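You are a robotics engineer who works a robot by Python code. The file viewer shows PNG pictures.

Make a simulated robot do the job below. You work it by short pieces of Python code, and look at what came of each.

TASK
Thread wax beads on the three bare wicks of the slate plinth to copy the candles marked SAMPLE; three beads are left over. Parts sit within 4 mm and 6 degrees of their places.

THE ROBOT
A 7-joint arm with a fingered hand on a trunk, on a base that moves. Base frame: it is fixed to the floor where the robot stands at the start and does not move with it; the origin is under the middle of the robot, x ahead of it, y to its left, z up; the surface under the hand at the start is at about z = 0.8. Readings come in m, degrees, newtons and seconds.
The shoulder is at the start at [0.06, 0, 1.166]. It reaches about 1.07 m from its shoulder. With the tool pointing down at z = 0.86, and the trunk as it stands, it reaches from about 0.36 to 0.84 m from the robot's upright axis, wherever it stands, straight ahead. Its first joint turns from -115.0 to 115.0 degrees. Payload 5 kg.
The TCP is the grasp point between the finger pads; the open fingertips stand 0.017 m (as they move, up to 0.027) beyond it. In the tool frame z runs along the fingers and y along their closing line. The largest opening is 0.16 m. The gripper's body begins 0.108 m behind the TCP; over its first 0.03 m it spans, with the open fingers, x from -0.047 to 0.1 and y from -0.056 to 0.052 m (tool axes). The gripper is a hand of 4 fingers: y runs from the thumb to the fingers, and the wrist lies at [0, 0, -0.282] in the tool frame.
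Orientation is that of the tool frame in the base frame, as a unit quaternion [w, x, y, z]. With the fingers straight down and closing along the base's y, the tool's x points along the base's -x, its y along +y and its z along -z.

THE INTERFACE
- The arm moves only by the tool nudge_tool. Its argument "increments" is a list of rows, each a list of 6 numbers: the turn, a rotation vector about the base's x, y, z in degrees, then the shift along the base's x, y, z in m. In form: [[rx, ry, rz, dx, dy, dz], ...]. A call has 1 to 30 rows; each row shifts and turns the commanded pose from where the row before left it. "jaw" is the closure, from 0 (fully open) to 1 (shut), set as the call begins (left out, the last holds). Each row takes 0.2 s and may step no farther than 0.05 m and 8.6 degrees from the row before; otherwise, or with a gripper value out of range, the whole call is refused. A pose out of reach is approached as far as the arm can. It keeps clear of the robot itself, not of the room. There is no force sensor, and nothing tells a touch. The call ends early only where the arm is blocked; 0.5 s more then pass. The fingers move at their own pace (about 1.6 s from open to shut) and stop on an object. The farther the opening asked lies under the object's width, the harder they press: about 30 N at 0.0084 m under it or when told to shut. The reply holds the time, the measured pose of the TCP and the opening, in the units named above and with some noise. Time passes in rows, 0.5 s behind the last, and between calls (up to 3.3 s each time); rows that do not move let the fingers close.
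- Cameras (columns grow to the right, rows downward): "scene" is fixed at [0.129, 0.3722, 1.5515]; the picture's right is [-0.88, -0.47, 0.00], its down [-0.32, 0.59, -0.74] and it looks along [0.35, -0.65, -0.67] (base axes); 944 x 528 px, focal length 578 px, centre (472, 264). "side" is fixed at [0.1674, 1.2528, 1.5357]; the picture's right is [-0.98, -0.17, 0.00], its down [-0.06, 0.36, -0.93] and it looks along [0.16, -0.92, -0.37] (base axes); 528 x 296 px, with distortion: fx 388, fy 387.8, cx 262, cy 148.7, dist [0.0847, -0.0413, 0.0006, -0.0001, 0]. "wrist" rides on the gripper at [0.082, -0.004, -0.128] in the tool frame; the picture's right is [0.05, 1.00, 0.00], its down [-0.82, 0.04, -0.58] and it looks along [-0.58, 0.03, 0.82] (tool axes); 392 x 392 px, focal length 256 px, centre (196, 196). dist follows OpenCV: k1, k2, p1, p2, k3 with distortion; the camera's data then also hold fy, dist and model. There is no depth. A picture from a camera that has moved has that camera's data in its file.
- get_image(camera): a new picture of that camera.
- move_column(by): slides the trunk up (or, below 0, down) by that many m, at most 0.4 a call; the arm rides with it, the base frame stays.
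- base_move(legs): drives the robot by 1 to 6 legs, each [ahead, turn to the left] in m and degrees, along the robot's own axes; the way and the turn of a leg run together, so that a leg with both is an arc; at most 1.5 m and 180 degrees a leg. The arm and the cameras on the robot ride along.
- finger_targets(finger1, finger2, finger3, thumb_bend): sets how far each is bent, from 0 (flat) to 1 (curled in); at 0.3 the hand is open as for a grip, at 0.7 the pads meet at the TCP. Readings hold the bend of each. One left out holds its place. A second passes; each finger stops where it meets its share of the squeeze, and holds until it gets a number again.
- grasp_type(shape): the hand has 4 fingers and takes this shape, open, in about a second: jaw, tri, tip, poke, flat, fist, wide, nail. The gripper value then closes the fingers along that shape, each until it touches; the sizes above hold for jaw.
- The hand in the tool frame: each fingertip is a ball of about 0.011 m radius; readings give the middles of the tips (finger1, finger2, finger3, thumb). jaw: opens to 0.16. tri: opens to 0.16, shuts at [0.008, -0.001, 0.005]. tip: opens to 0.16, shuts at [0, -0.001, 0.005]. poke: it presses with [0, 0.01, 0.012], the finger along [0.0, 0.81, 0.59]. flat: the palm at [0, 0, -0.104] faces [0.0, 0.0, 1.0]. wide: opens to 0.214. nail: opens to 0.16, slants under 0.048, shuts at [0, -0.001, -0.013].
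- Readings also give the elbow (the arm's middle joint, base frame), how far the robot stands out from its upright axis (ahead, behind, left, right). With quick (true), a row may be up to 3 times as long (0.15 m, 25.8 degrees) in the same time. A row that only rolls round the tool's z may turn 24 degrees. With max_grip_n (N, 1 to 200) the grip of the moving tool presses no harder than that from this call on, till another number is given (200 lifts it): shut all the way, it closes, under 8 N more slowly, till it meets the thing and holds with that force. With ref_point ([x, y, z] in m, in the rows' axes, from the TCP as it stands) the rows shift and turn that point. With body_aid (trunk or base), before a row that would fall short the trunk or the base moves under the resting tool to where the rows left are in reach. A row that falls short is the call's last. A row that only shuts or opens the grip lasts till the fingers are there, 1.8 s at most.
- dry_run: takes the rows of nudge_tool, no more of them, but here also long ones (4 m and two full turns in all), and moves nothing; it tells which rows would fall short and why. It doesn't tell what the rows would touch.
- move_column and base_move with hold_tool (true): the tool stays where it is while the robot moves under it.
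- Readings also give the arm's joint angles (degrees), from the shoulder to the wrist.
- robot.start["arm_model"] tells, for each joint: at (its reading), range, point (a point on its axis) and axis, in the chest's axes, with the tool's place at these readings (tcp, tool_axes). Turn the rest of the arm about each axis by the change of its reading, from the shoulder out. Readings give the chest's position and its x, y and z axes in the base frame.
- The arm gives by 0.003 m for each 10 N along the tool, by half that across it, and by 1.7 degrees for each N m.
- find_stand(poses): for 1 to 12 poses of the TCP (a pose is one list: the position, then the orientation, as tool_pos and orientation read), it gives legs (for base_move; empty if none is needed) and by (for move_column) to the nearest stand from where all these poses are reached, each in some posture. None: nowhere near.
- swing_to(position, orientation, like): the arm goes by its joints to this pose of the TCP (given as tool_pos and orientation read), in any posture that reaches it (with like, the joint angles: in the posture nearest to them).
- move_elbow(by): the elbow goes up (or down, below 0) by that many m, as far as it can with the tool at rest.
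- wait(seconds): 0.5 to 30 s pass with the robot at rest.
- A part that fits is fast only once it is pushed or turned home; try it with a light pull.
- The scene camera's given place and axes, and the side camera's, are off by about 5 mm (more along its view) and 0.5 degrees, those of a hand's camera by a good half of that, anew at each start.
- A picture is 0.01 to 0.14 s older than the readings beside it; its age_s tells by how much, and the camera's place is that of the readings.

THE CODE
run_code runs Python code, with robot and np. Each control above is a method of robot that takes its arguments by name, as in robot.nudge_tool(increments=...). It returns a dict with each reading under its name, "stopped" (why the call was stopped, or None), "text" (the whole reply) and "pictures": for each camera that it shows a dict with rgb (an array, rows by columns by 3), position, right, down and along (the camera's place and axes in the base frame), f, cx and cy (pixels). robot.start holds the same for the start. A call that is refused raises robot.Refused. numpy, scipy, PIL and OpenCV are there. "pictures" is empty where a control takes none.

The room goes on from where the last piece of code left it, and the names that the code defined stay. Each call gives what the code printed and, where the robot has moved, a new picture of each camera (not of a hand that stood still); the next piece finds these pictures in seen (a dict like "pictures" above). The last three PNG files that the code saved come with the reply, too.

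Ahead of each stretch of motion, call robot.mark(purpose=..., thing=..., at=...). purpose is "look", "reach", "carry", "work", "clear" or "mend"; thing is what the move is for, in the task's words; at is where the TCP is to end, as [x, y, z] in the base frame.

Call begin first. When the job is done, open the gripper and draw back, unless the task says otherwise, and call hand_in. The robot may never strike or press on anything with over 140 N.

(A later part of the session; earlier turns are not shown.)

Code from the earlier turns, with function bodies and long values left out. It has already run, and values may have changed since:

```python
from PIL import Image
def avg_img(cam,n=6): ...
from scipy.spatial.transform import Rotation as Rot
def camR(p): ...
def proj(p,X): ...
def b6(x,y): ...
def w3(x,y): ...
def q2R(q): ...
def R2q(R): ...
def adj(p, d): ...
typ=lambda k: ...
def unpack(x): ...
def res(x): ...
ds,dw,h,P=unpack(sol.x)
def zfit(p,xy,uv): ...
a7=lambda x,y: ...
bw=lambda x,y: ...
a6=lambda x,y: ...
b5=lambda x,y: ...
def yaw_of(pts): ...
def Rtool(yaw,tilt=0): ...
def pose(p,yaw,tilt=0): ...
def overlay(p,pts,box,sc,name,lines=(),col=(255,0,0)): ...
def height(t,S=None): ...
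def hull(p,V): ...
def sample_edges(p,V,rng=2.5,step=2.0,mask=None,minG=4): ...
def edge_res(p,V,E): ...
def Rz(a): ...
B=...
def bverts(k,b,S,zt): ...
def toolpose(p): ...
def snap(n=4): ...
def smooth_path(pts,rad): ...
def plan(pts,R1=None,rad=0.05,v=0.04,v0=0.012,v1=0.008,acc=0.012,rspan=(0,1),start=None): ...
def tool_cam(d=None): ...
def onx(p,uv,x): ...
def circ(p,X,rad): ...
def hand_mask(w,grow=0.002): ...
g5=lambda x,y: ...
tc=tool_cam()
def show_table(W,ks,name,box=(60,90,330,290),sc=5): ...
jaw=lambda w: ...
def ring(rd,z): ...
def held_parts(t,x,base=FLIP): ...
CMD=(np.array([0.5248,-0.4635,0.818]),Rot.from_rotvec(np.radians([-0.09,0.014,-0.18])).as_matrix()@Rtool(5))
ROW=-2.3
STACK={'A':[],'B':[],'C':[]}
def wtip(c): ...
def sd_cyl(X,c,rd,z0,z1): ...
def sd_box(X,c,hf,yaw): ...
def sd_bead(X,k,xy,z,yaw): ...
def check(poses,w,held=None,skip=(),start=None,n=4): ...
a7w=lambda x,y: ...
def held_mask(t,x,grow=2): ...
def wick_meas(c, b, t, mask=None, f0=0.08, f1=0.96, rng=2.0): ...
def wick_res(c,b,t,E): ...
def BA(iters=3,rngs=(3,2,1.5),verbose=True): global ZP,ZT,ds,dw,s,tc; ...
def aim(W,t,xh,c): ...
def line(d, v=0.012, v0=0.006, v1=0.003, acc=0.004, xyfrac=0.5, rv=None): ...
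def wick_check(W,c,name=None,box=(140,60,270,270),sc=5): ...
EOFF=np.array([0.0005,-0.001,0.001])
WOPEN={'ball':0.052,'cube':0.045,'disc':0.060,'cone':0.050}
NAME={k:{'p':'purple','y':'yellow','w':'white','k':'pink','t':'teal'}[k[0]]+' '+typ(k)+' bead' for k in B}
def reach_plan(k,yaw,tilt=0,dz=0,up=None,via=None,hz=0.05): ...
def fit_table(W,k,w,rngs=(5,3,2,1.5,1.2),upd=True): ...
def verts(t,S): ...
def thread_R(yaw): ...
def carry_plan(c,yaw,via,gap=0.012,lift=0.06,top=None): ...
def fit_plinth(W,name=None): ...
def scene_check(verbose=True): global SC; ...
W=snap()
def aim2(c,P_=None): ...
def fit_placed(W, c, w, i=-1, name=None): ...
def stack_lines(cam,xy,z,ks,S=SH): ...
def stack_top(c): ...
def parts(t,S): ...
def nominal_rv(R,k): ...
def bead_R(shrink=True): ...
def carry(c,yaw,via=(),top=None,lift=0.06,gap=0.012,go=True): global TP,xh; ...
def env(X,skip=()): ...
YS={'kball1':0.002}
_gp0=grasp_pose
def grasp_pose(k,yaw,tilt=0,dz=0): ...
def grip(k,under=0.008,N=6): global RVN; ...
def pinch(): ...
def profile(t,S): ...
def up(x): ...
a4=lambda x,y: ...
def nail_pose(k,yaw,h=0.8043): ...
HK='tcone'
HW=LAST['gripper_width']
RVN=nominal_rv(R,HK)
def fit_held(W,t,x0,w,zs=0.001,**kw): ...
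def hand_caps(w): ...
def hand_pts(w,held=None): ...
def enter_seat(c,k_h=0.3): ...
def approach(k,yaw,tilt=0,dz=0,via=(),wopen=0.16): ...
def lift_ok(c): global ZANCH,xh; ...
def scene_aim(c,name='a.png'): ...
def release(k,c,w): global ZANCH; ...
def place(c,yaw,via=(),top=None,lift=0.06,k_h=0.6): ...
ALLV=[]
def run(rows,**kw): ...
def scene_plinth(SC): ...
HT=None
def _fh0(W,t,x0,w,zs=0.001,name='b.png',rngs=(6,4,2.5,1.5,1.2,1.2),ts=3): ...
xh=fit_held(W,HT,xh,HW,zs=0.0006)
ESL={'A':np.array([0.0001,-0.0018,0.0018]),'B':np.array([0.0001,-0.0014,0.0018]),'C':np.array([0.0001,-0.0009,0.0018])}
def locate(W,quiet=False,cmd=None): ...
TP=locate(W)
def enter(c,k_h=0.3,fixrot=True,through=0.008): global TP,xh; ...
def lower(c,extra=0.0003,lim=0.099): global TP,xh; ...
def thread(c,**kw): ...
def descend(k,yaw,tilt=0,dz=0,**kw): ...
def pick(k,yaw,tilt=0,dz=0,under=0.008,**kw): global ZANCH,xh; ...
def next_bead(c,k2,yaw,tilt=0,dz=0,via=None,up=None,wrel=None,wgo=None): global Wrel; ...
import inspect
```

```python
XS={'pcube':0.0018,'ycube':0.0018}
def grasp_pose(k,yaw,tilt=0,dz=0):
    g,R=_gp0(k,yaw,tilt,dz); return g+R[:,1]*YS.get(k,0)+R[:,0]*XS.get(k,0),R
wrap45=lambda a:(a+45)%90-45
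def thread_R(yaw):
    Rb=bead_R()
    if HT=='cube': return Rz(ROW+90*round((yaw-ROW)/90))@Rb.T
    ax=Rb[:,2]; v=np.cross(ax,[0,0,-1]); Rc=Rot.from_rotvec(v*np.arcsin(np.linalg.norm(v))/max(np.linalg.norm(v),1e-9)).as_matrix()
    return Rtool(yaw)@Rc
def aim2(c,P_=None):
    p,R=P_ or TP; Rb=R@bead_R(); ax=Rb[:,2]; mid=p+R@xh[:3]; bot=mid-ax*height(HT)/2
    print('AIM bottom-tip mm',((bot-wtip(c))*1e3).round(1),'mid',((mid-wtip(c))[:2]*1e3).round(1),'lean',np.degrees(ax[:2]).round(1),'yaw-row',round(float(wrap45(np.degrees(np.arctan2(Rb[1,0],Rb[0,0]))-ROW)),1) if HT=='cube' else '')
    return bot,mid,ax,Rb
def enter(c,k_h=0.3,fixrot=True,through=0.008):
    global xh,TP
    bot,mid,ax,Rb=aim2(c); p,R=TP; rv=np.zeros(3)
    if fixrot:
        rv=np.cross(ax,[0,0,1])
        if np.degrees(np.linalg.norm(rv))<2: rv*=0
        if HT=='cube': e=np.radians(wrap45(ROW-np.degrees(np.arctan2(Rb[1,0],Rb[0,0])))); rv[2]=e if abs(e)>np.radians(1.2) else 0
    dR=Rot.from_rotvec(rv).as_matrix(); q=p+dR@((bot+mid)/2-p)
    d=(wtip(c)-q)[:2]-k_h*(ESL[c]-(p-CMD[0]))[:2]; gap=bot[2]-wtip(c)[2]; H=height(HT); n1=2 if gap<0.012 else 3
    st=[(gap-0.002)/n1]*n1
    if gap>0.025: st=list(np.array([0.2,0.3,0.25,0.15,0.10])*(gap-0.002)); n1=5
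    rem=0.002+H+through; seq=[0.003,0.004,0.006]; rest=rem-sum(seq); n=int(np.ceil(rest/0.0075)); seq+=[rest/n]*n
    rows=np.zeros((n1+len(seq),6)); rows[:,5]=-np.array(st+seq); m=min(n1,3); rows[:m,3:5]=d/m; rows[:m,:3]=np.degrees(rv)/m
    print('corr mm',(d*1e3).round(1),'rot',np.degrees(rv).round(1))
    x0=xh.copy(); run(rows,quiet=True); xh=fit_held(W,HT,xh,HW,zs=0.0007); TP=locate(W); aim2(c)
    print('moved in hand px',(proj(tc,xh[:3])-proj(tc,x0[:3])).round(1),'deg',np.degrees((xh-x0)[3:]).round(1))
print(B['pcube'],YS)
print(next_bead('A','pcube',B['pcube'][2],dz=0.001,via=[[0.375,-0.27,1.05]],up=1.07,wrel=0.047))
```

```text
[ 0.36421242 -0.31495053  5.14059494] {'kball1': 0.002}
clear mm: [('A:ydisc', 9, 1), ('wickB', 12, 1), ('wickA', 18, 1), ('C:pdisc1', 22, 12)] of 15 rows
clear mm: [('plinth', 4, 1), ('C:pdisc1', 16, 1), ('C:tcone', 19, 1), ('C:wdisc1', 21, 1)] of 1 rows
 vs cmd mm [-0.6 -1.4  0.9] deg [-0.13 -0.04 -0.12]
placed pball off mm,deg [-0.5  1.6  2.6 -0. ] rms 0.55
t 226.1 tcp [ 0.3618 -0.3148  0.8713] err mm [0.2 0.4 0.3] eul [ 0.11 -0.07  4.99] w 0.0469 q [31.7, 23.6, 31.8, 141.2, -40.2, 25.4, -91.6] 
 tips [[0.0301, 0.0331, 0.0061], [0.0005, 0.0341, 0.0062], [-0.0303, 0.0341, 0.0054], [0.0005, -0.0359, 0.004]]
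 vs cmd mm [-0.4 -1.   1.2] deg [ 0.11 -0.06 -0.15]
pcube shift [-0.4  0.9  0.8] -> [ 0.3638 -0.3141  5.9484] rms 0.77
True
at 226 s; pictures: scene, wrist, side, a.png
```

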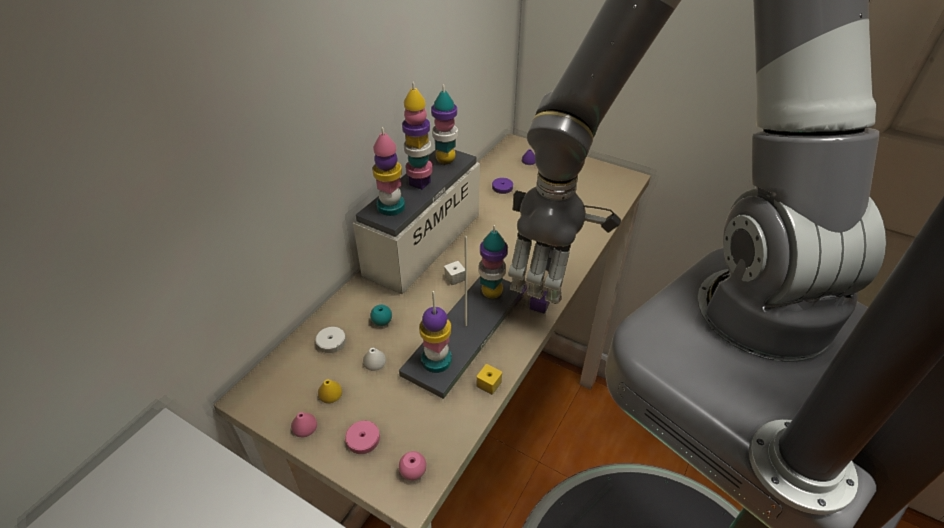

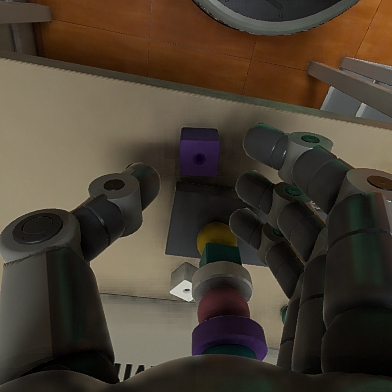

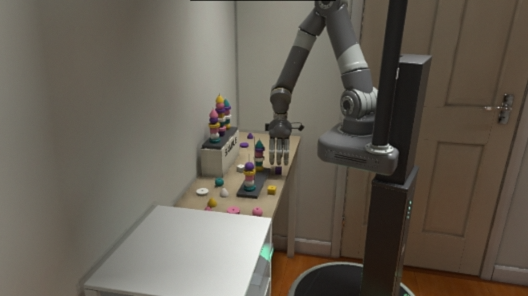

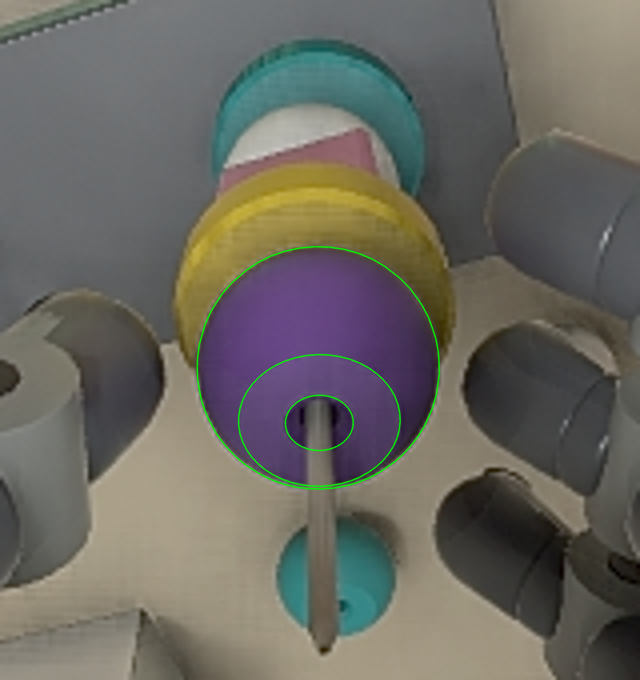

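```python
print(pick('pcube',B['pcube'][2],dz=0.001))
```

```text
t 227.6 tcp [ 0.3617 -0.316   0.8213] err mm [-0.4 -2.   0.3] eul [0.19 0.05 6.06] w 0.0469 q [22.0, 31.3, 21.2, 140.1, -50.4, 17.2, -78.8] 
 tips [[0.0301, 0.0331, 0.0061], [0.0005, 0.0341, 0.0062], [-0.0303, 0.0341, 0.0054], [0.0005, -0.0359, 0.004]]
 vs cmd mm [-0.8 -2.9  1.5] deg [ 0.18  0.07 -0.04]
pcube shift [-0.3 -1.  -1.2] -> [ 0.3635 -0.315   4.7263] rms 1.01
grip point in tool mm [-1.9  0.7  6. ]
t 228.8 tcp [ 0.3616 -0.3159  0.8217] err mm [-0.1  0.1  0.3] eul [0.16 0.03 6.08] w 0.0267 q [22.0, 31.3, 21.2, 140.1, -50.4, 17.2, -78.8] 
 tips [[0.0298, 0.0212, 0.0054], [0.0001, 0.0252, 0.0075], [-0.0297, 0.0209, 0.0045], [0.0005, -0.0243, 0.003]]
 vs cmd mm [-0.9 -2.8  1.9] deg [ 0.16  0.05 -0.02]
held cube mid mm [-1.94  1.32  7.63] rot deg [ 2.3 -0.6  0.3] edge bias 0.54 rms 0.35
before closing mm [-2.   0.5  8.3] [ 0.2 -0.   1.4]
pinch 26.5
True
at 229 s; pictures: scene, wrist, side, b.png
```

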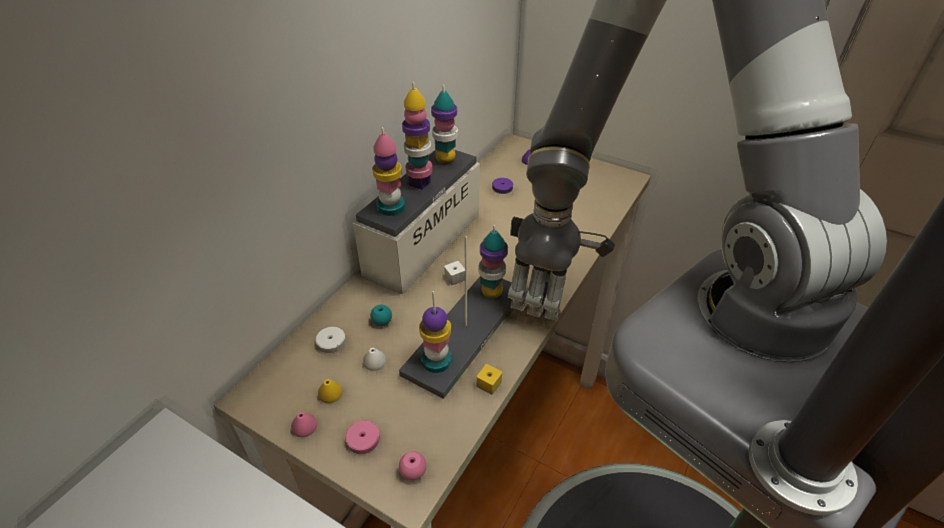

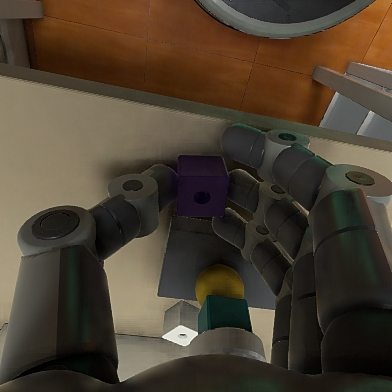

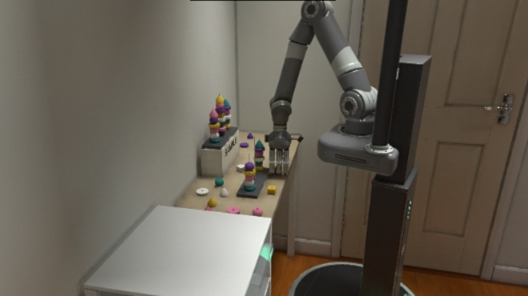

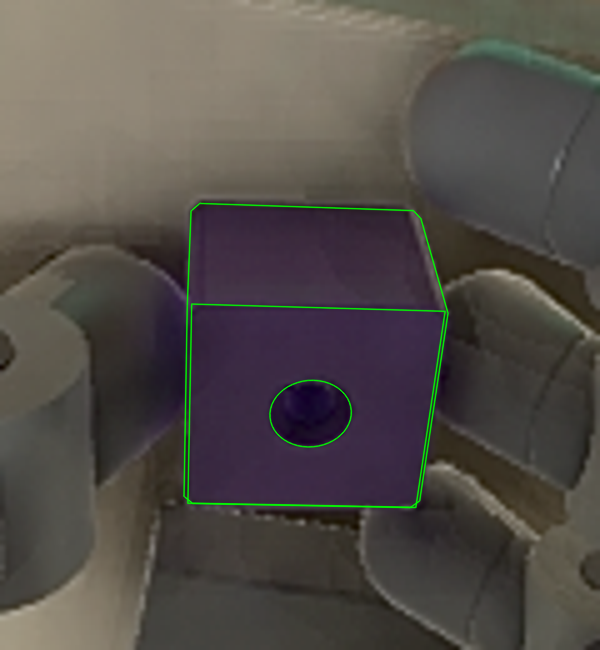

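```python
RSPAN=(0.15,0.88)
def carry_plan(c,yaw,via,gap=0.012,lift=0.06,top=None):
    R=thread_R(yaw); hov=wtip(c)+[0,0,gap+height(HT)/2]-R@xh[:3]-EOFF; p0=CMD[0]
    top=top or hov[2]+0.04
    pts=[p0+[0,0,lift]]+[np.array(v) for v in via]+[np.r_[hov[:2],top],hov]
    rows,poses=plan(pts,R,rad=[0.05]+[0.08]*len(via)+[0.035],v=0.04,v0=0.006,v1=0.004,acc=0.008,start=CMD,rspan=RSPAN)
    return hov,rows,poses
for rs in[(0.15,0.9),(0.25,0.92),(0.35,0.92)]:
    RSPAN=rs
    hov,rows,poses=carry_plan('B',-92.3,[[0.355,-0.275,1.06]],gap=0.04,lift=0.07,top=1.10); check(poses,HW,HK); check(poses[5:],HW,HK,start=poses[4])
print(robot.dry_run(increments=rows.tolist())['text'][:400])
```

```text
clear mm: [('plinth', 3, 1), ('C:pdisc1', 13, 8), ('C:tcone', 17, 9), ('C:wdisc1', 19, 4)] of 26 rows
clear mm: [('C:pdisc1', 13, 3), ('C:tcone', 17, 4), ('C:wdisc1', 20, 2), ('C:kball1', 23, 2)] of 21 rows
clear mm: [('plinth', 3, 1), ('C:pdisc1', 16, 1), ('C:wdisc1', 19, 4), ('C:tcone', 19, 1)] of 28 rows
clear mm: [('C:wdisc1', 19, 1), ('C:pdisc1', 20, 2), ('C:kball1', 24, 1), ('C:tcone', 25, 4)] of 23 rows
clear mm: [('plinth', 3, 1), ('C:pdisc1', 16, 1), ('C:wdisc1', 19, 5), ('C:tcone', 19, 1)] of 32 rows
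clear mm: [('C:wdisc1', 19, 1), ('C:pdisc1', 20, 3), ('C:kball1', 24, 2), ('C:tcone', 26, 4)] of 27 rows
Traceback (most recent call last):
  File "code81", line 11, in <module>
    print(robot.dry_run(increments=rows.tolist())['text'][:400])
          ~~~~~~~~~~~~~^^^^^^^^^^^^^^^^^^^^^^^^^^
Refused: the rows must be a list of 1 to 30 entries
at 229 s; pictures: none, as the robot has not moved
```

```python
RSPAN=(0.23,0.92)
hov,rows,poses=carry_plan('B',-92.3,[[0.355,-0.275,1.06]],gap=0.04,lift=0.07,top=1.10)
dr=robot.dry_run(increments=rows.tolist())['text']; print(dr[:300])
def show_tip(c,name='a.png',sc=10):
    p,R=TP; cam=dict(W); Rc=camR(tc)@R.T; cam['position']=p+R@tc['position']; cam['right'],cam['down'],cam['along']=Rc
    t=wtip(c); m=proj(cam,t).astype(int); box=(m[0]-30,m[1]-45,m[0]+30,m[1]+25); W2=dict(W); W2['rgb']=(255*(W['rgb']/255.)**0.7).astype(np.uint8)
    pts=[proj(cam,t-[0,0,z]) for z in(0,.02,.05,.1,t[2]-stack_top(c))]
    Image.fromarray(np.hstack([overlay(W2,pts,box,sc,None),overlay(W2,[],box,sc,None)])).save(name); print('tip px',proj(cam,t).round(1),'box',box)
    return cam
if 'short' not in dr.lower() or 'no row' in dr.lower() or 'none' in dr.lower():
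    carry('B',-92.3,[[0.355,-0.275,1.06]],top=1.10,lift=0.07,gap=0.04); cam=show_tip('B')
```

```text
every row is in reach
fingertips at the last pose, as now bent (base frame): [[0.469, -0.167, 1.071], [0.473, -0.197, 1.069], [0.467, -0.227, 1.07], [0.423, -0.195, 1.072]]
clear mm: [('plinth', 3, 1), ('C:pdisc1', 16, 1), ('C:wdisc1', 19, 4), ('C:tcone', 19, 1)] of 27 rows
t 234.7 tcp [ 0.4476 -0.1954  1.0735] err mm [ 0.5  1.9 -1.3] eul [ 1.37e+00  9.00e-02 -9.22e+01] w 0.0263 q [48.0, 2.9, 68.9, 124.4, -20.1, 62.2, -11.7] 
 tips [[0.0298, 0.0212, 0.0054], [-0.0002, 0.0248, 0.0064], [-0.0297, 0.0209, 0.0045], [0.0005, -0.0243, 0.003]]
 vs cmd mm [-0.4 -0.9  0.6] deg [-0.22 -0.19 -0.17]
held cube mid mm [-2.03  1.32  7.63] rot deg [ 1.9 -0.4 -0.3] edge bias 0.45 rms 0.38
locate: fix mm [ 1.  -0.4  0. ] true-cmd [ 0.6 -1.4  0.6] res {'plinth': 0.5, 'tball': 0.2, 'ycube': 0.4, 'pcone': 0.1} {'B': (17, 0.02)}
AIM bottom-tip mm [ 0.3 -0.5 39.6] mid [ 0.1 -0.5] lean [-0.7  0. ] yaw-row 0.5
moved in hand mm [-0.1  0.   0. ] deg [-0.3  0.2 -0.6]
tip px [198.1 149.9] box (np.int64(168), np.int64(104), np.int64(228), np.int64(174))
at 235 s; pictures: scene, wrist, side, b.png, a.png
```

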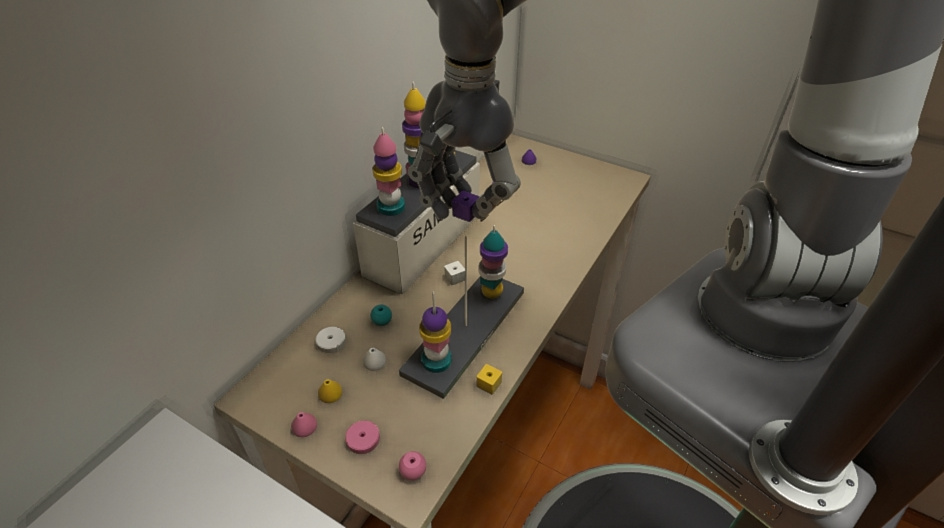

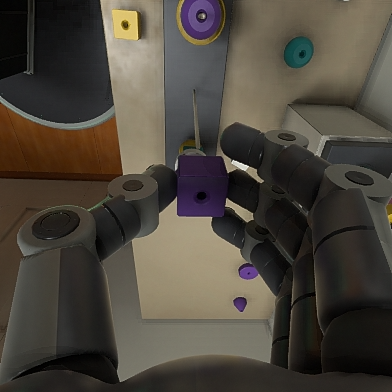

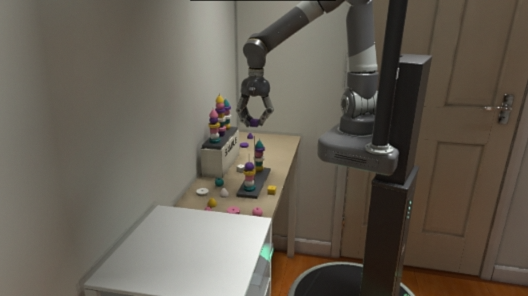

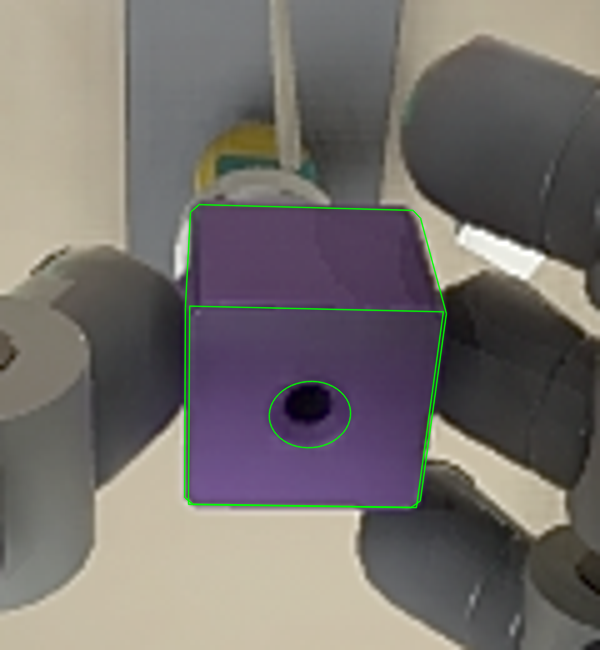

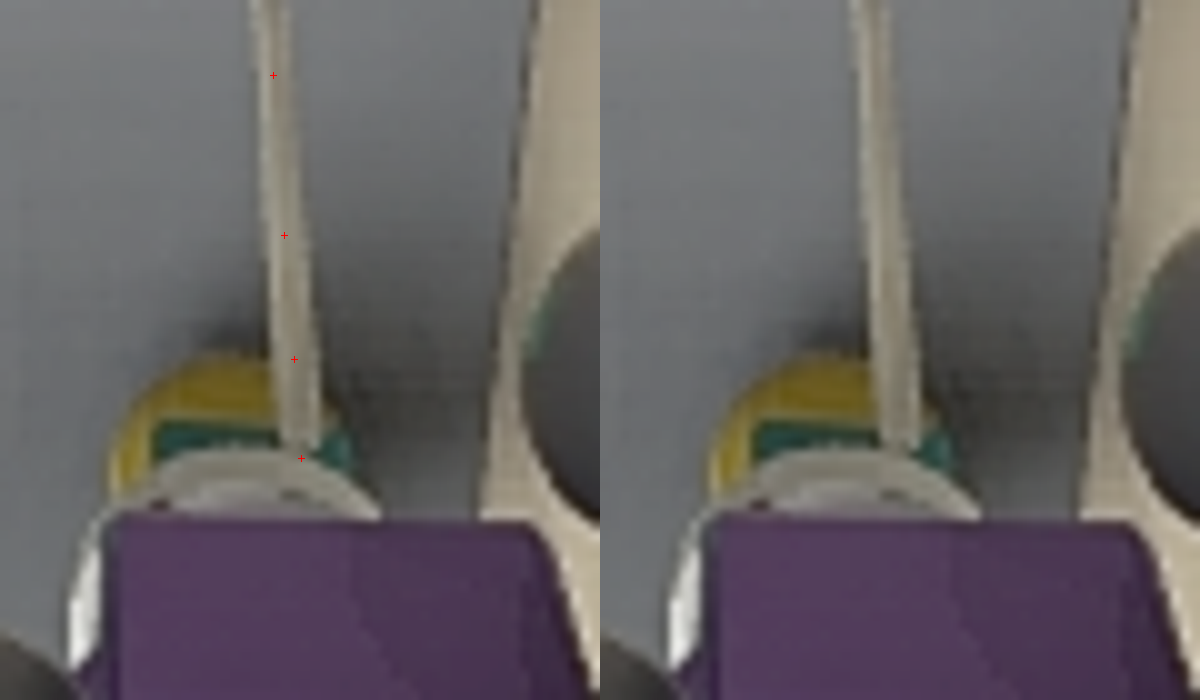

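```python
SC=avg_img('scene',6); cam=adj(SC,ds); p,R=TP; VV,_=held_parts(HT,xh); L=[]
for V in VV.values(): hv,uv=hull(cam,V@R.T+p); L.append(uv[hv])
m=proj(cam,wtip('B')).astype(int); box=(m[0]-28,m[1]-50,m[0]+28,m[1]+15); SC['rgb']=(255*(SC['rgb']/255.)**0.7).astype(np.uint8)
pts=[proj(cam,wtip('B')-[0,0,z]) for z in(0,.01,.02,.03)]
Image.fromarray(np.hstack([overlay(SC,pts,box,11,None,L),overlay(SC,[],box,11,None)])).save('a.png')
check([(np.r_[CMD[0][:2],0.912],CMD[1])],0.045,skip=['wickB'])
```

```text
clear mm: [('A:ydisc', 29, 1), ('A:pball', 33, 1), ('C:pdisc1', 34, 1), ('A:kcube', 37, 1)] of 1 rows
at 235 s; pictures: a.png
```

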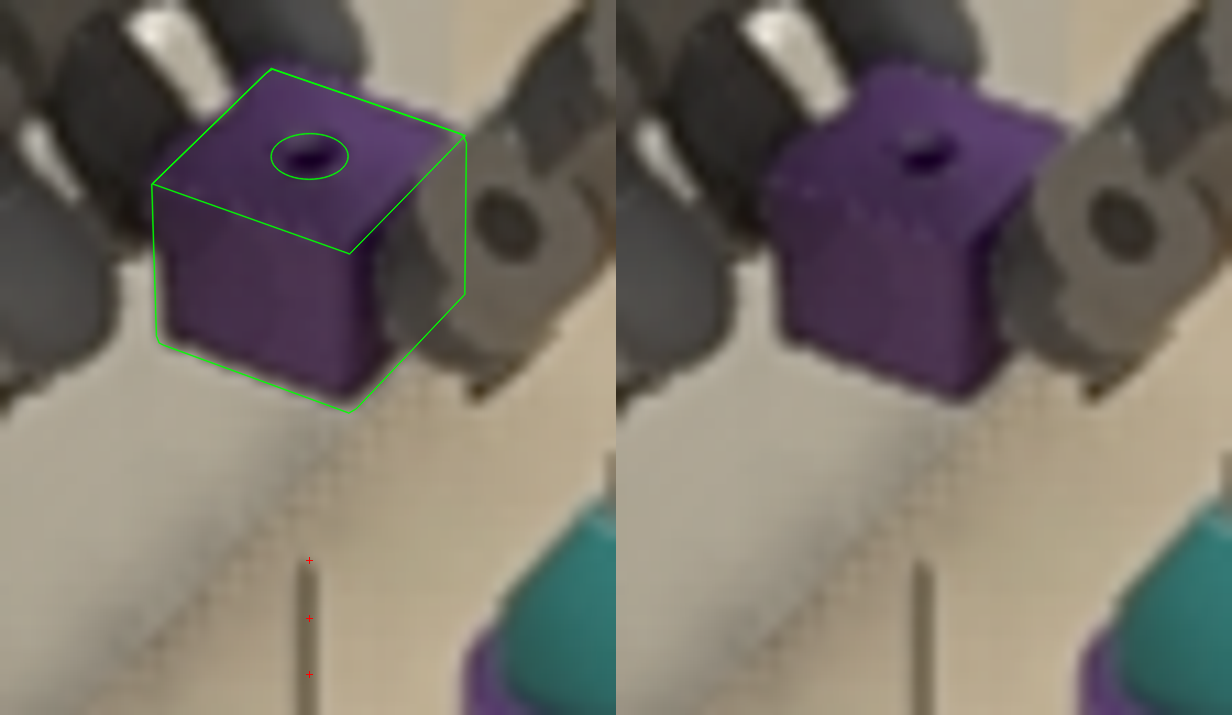

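```python
print(thread('B',k_h=0.3,fixrot=False))
```

```text
AIM bottom-tip mm [ 0.3 -0.5 39.6] mid [ 0.1 -0.5] lean [-0.7  0. ] yaw-row 0.5
corr mm [-0.1  0.5] rot [0. 0. 0.]
 vs cmd mm [-0.3 -3.4  0.4] deg [-0.08 -0.34 -0.19]
held cube mid mm [-1.64  0.46  7.68] rot deg [ 1.5 -0.2  0.8] edge bias 0.35 rms 0.38
locate: fix mm [1.4 0.8 1. ] true-cmd [ 1.1 -2.6  1.3] res {'plinth': 0.2, 'tball': 0.2, 'ycube': 0.5, 'pcone': 0.1, 'pdisc2': 0.2} {'B': (15, 0.06)}
AIM bottom-tip mm [  0.1  -0.8 -33.5] mid [-0.2 -0.8] lean [-1.2 -0.1] yaw-row -0.7
moved in hand px [-1.3 -0.6] deg [-0.5  0.2  1.1]
AIM bottom-tip mm [  0.1  -0.8 -33.5] mid [-0.2 -0.8] lean [-1.2 -0.1] yaw-row -0.7
down mm -86.2 left to slide 77.2
 vs cmd mm [-0.4 -3.2 -1.2] deg [-0.09 -0.11 -0.08]
held cube mid mm [-1.64  0.41  7.62] rot deg [ 1.8 -0.1  0.9] edge bias 0.38 rms 0.39
locate: fix mm [1.6 0.9 2.4] true-cmd [ 1.1 -2.3  1.2] res {'plinth': 0.3, 'tball': 0.4, 'ycube': 0.4, 'pdisc2': 0.2} {'B': (33, 0.01)}
AIM bottom-tip mm [   0.    -0.  -119.8] mid [-0.2 -0. ] lean [-0.8 -0.1] yaw-row -0.7
gap to stack mm 77.5 moved in hand px [-0.1  0. ] deg [0.3 0.1 0.1]
True
at 240 s; pictures: scene, wrist, side, a.png, b.png
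```

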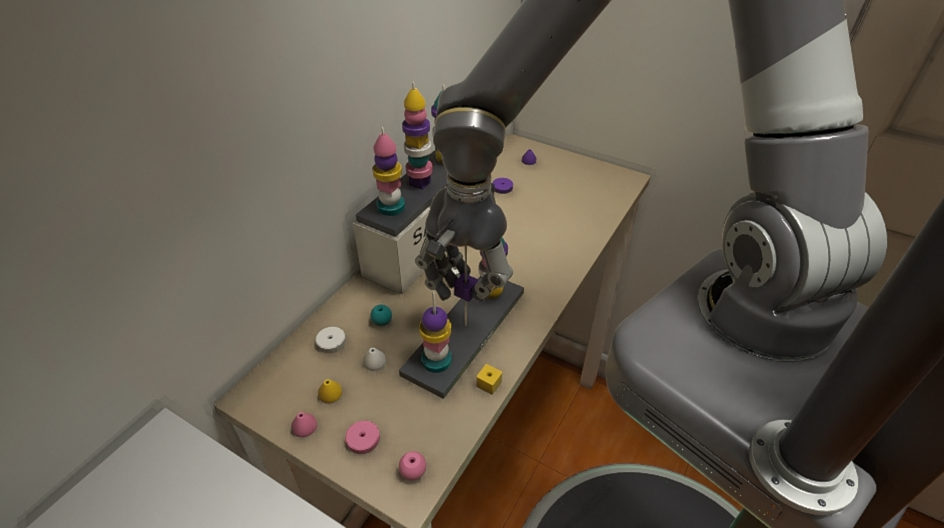

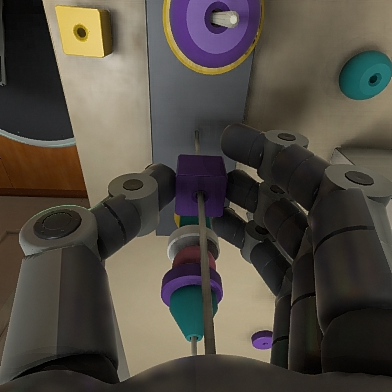

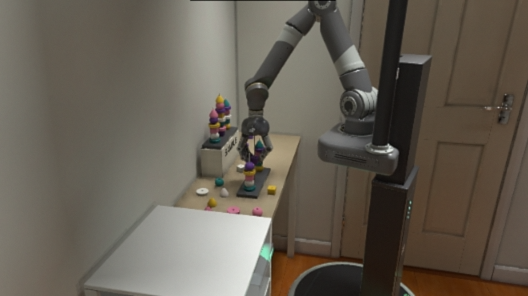

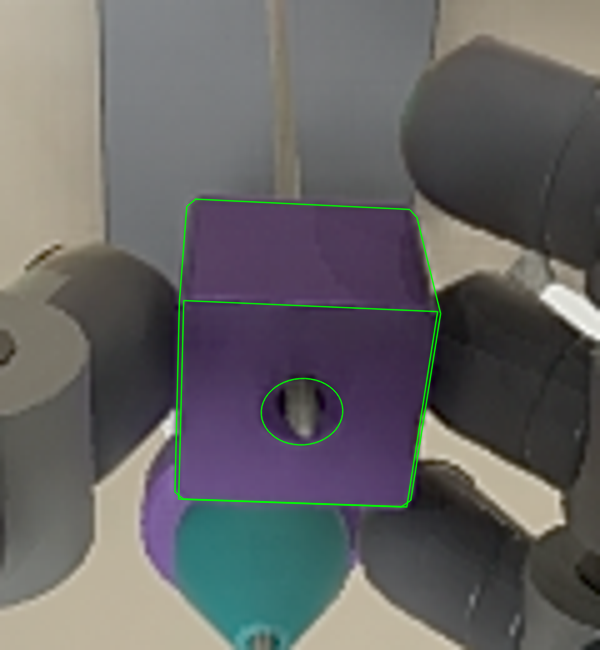

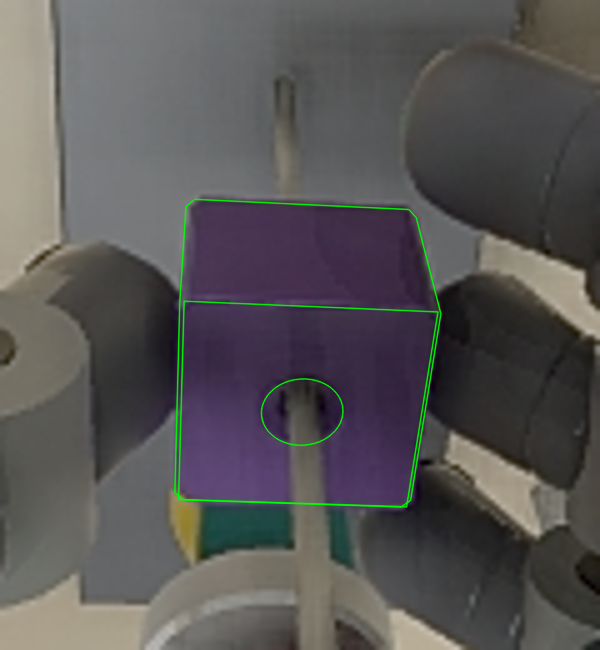

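```python
src=inspect.getsource(fit_placed)+"    return x-x0\n"; exec(src,globals())
def next_bead(c,k2,yaw,tilt=0,dz=0,via=None,up=None,wrel=None,wgo=None):
    global Wrel
    k=HK; w2=WOPEN[typ(k2)]; wgo=wgo or w2
    STACK[c].append(k); g,Rg,rows,poses=reach_plan(k2,yaw,tilt,dz,via=via,up=up)
    m=check(poses,max(wgo,wrel),skip=[c+':'+k]); m2=check([(g,Rg)],w2,start=poses[-1],skip=[k2]); STACK[c].pop()
    if min(m,m2)<0.003: print('NOT MOVING'); return False
    release(k,c,wrel); Wrel=W; e=fit_placed(W,c,wrel,name='a.png')
    if abs(e[3])>3.5 or abs(e[2])>0.006: print('PLACED BEAD OFF, pausing'); return False
    robot.mark(purpose='reach',thing=NAME[k2],at=[float(v) for v in g])
    run(rows,**({'jaw':jaw(wgo)} if abs(wgo-wrel)>0.003 else {})); fit_table(W,k2,max(wgo,wrel)); return True
print(next_bead('B','kdisc',-90,via=[[0.47,-0.04,1.06]],up=1.075,wrel=0.040))
```

```text
clear mm: [('wickB', 6, 1), ('A:ydisc', 33, 1), ('A:pball', 36, 1), ('kball2', 36, 16)] of 16 rows
clear mm: [('kcone', 13, 1), ('kball2', 14, 1), ('ycone', 16, 1), ('wcone', 64, 1)] of 1 rows
 vs cmd mm [-0.2 -2.9 -1.1] deg [-0.1  -0.1  -0.11]
placed pcube off mm,deg [-0.8  1.9 -0.4 -0.4] rms 0.81
t 244.6 tcp [0.4816 0.0516 0.8664] err mm [1.4 0.6 0.7] eul [ 2.10e-01 -7.00e-02 -8.99e+01] w 0.059 q [-14.2, 43.9, 43.8, 113.3, -59.2, 48.8, 53.9] 
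 tips [[0.0295, 0.0405, 0.0065], [-0.0005, 0.0413, 0.006], [-0.0304, 0.0393, 0.0065], [-0.0002, -0.0427, 0.0039]]
 vs cmd mm [ 1.2 -2.3 -0.4] deg [-0.07 -0.21  0.1 ]
kdisc shift [-0.5 -0.3  0. ] -> [0.4802 0.0529 0.    ] rms 1.17
True
at 245 s; pictures: scene, wrist, side, a.png
```

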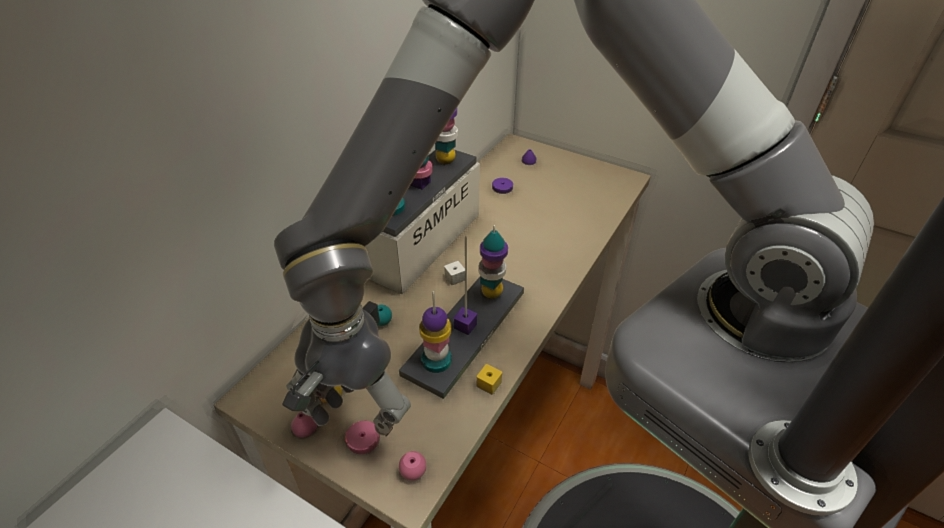

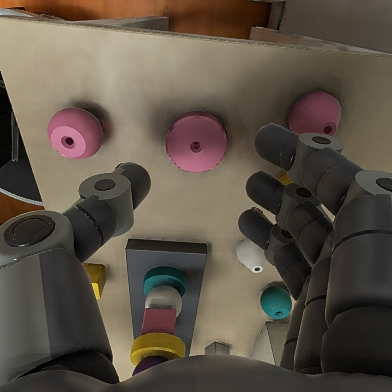

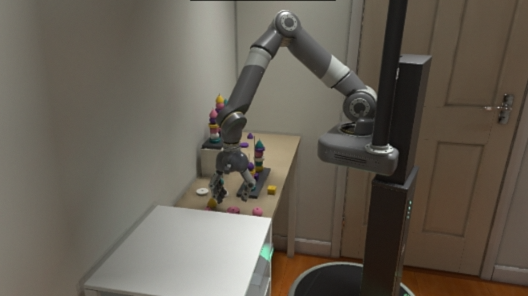

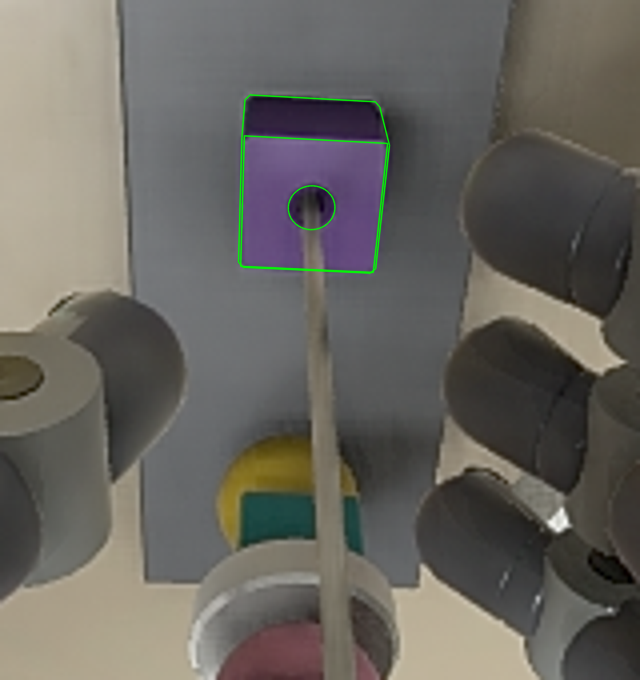

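```python
print(pick('kdisc',-90,under=0.007))
```

```text
t 246.3 tcp [0.4785 0.0523 0.8161] err mm [-1.9 -0.1  0.7] eul [ 2.600e-01 -4.000e-02 -8.996e+01] w 0.059 q [-17.9, 48.5, 38.8, 113.0, -62.5, 43.2, 59.5] 
 tips [[0.0295, 0.0405, 0.0065], [-0.0005, 0.0413, 0.006], [-0.0304, 0.0393, 0.0065], [-0.0002, -0.0427, 0.0039]]
 vs cmd mm [-0.7 -2.3  0.3] deg [-0.04 -0.26  0.14]
kdisc shift [-0.  -1.2  0. ] -> [0.4801 0.0518 0.    ] rms 0.86
grip point in tool mm [-0.6  1.6  4.1]
t 247.5 tcp [0.4786 0.0524 0.8161] err mm [ 0.   0.1 -0. ] eul [ 2.700e-01 -3.000e-02 -8.996e+01] w 0.0435 q [-17.9, 48.5, 38.8, 113.0, -62.5, 43.2, 59.5] 
 tips [[0.0297, 0.0303, 0.0049], [0.0002, 0.0325, 0.006], [-0.03, 0.0294, 0.0053], [-0.0002, -0.0332, 0.0026]]
 vs cmd mm [-0.7 -2.2  0.3] deg [-0.03 -0.27  0.14]
held disc mid mm [3.07 1.16 9.78] rot deg [ 5.1  3.7 -0. ] edge bias -0.05 rms 0.37
before closing mm [-0.7  0.5  9.2] [ 0.3  0.  -0. ]
pinch 42.7
True
at 248 s; pictures: scene, wrist, side, b.png
```

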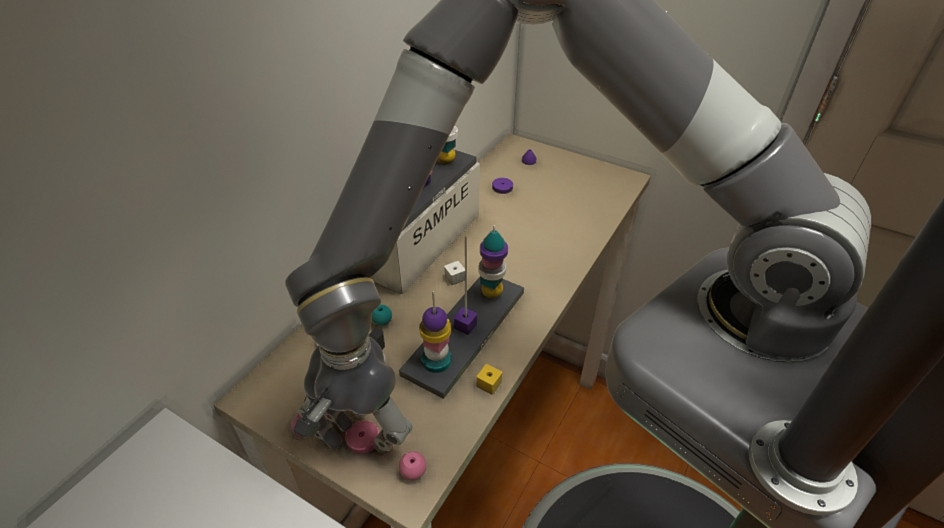

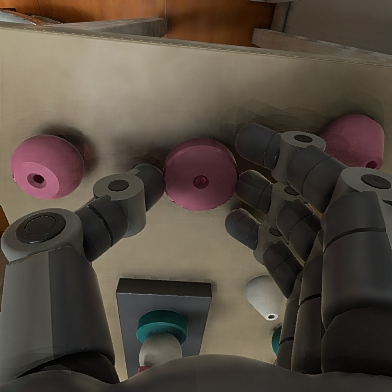

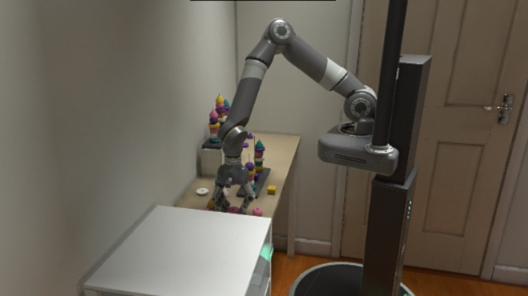

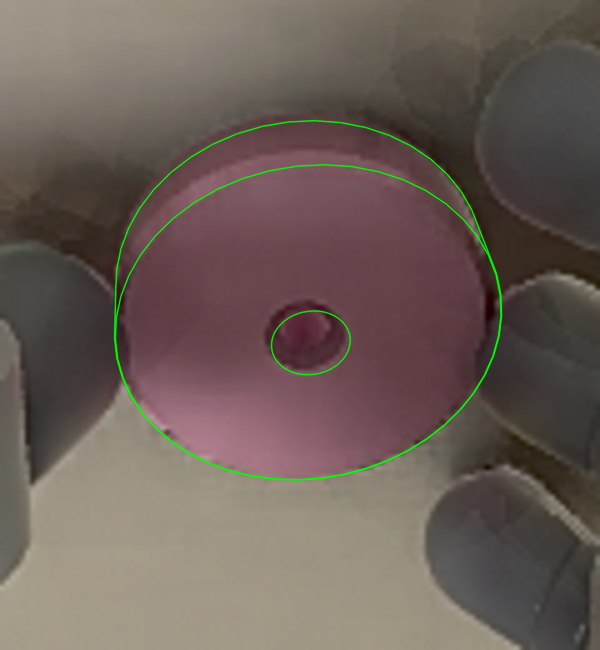

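```python
Wb=ALLV[-2]; Wa=ALLV[-1]
x1=xh.copy(); x1[0]=0.0042; x1[3:]=RVN
x2=fit_held(Wa,HT,x1,HW); Image.open('b.png').save('c.png')
def gam(W): W2=dict(W); W2['rgb']=(255*(W['rgb']/255.)**0.7).astype(np.uint8); return W2
box=(140,110,260,240)
Image.fromarray(np.hstack([overlay(gam(Wb),[],box,5,None),overlay(gam(Wa),[],box,5,None)])).save('a.png')
```

```text
held disc mid mm [3.71 0.64 9.83] rot deg [ 2.   0.2 -0. ] edge bias -0.16 rms 0.23
at 248 s; pictures: b.png, c.png, a.png
```

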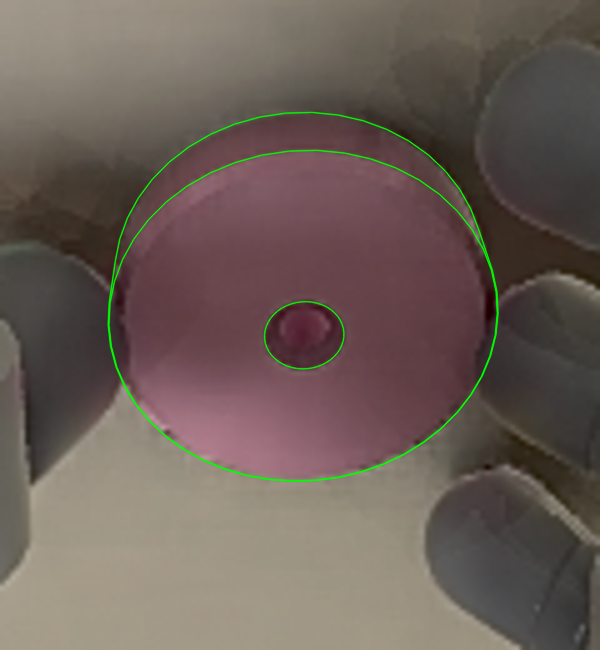

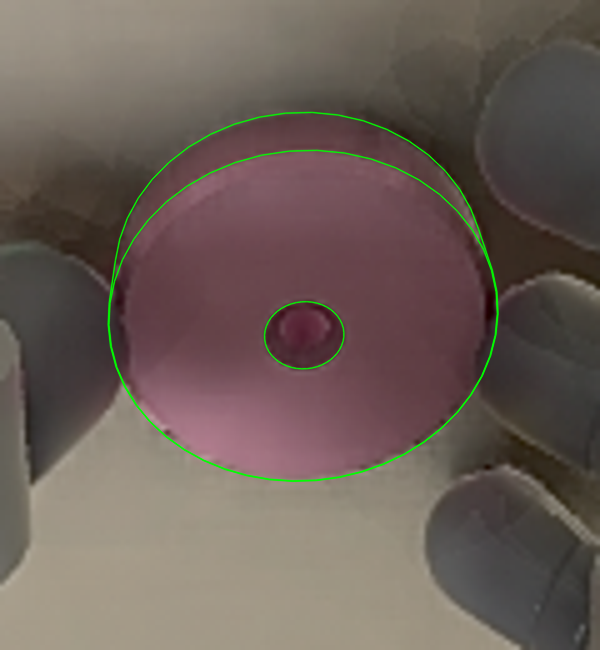

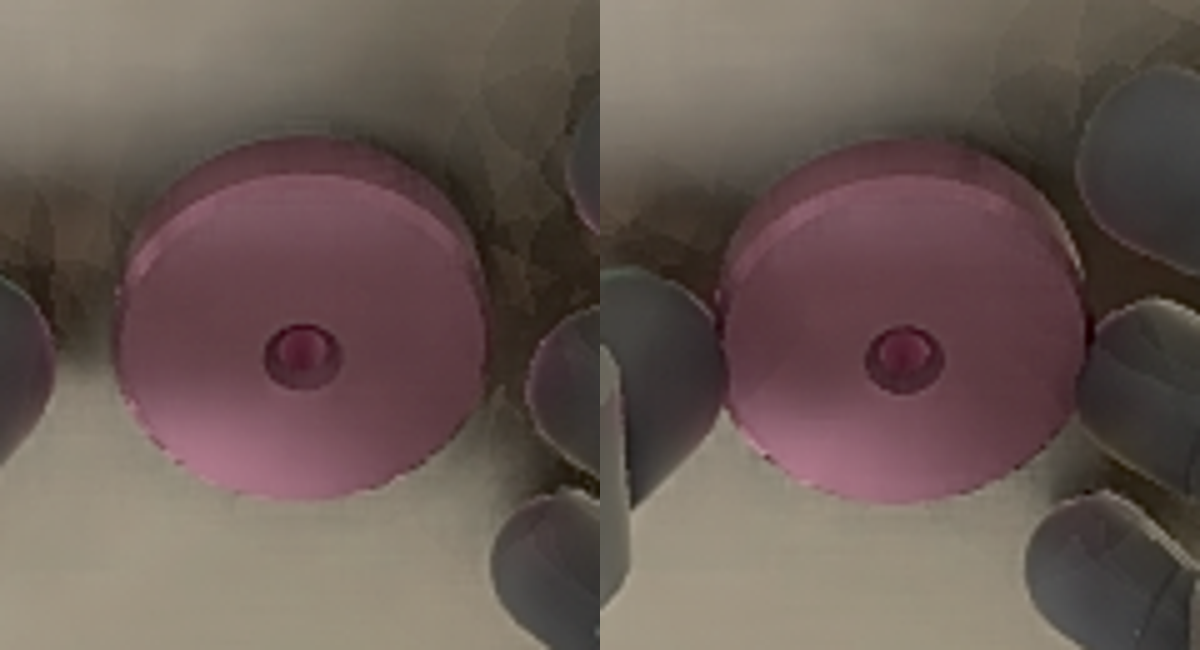

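```python
xh=x2.copy(); RSPAN=(0.15,0.88)
if lift_ok('B'):
    if carry('B',-90,[[0.47,-0.02,1.06]],top=1.095,lift=0.06,gap=0.03): scene_aim('B')
```

```text
vs cmd mm [-0.9 -1.8  0.6] deg [-0.1  -0.33  0.17]
held disc mid mm [ 3.75  0.92 10.07] rot deg [ 2.1  0.1 -0. ] edge bias -0.21 rms 0.26
lift check: image shift px [ 0.5 -0.2] z 0.2
clear mm: [('kball2', 23, 1), ('kcone', 25, 1), ('ycone', 28, 1), ('wickB', 28, 16)] of 16 rows
t 252.1 tcp [ 0.4471 -0.2015  1.0603] err mm [-0.3  0.4  0.8] eul [  0.92  -0.14 -89.87] w 0.0422 q [47.0, 6.7, 68.8, 124.9, -24.7, 60.8, -9.7] 
 tips [[0.0299, 0.0292, 0.0049], [0.001, 0.0334, 0.0058], [-0.03, 0.0295, 0.0053], [-0.0002, -0.0332, 0.0038]]
 vs cmd mm [-1.2 -1.4  1.4] deg [-0.07 -0.07  0.13]
held disc mid mm [ 3.35  0.82 10.43] rot deg [ 1.7 -0.3 -0. ] edge bias -0.17 rms 0.24
locate: fix mm [ 1.8 -0.9  0.1] true-cmd [ 0.6 -2.2  1.5] res {'plinth': 0.5, 'tball': 0.2, 'ycube': 0.5, 'pcone': 0.1, 'pdisc2': 0.1} {'B': (12, 0.03)}
AIM bottom-tip mm [ 0.1 -1.7 30.2] mid [ 0.  -1.6] lean [-0.5  0.2] yaw-row 
moved in hand mm [-0.4 -0.1  0.4] deg [-0.4 -0.4  0. ]
at 252 s; pictures: scene, wrist, side, b.png, a.png
```

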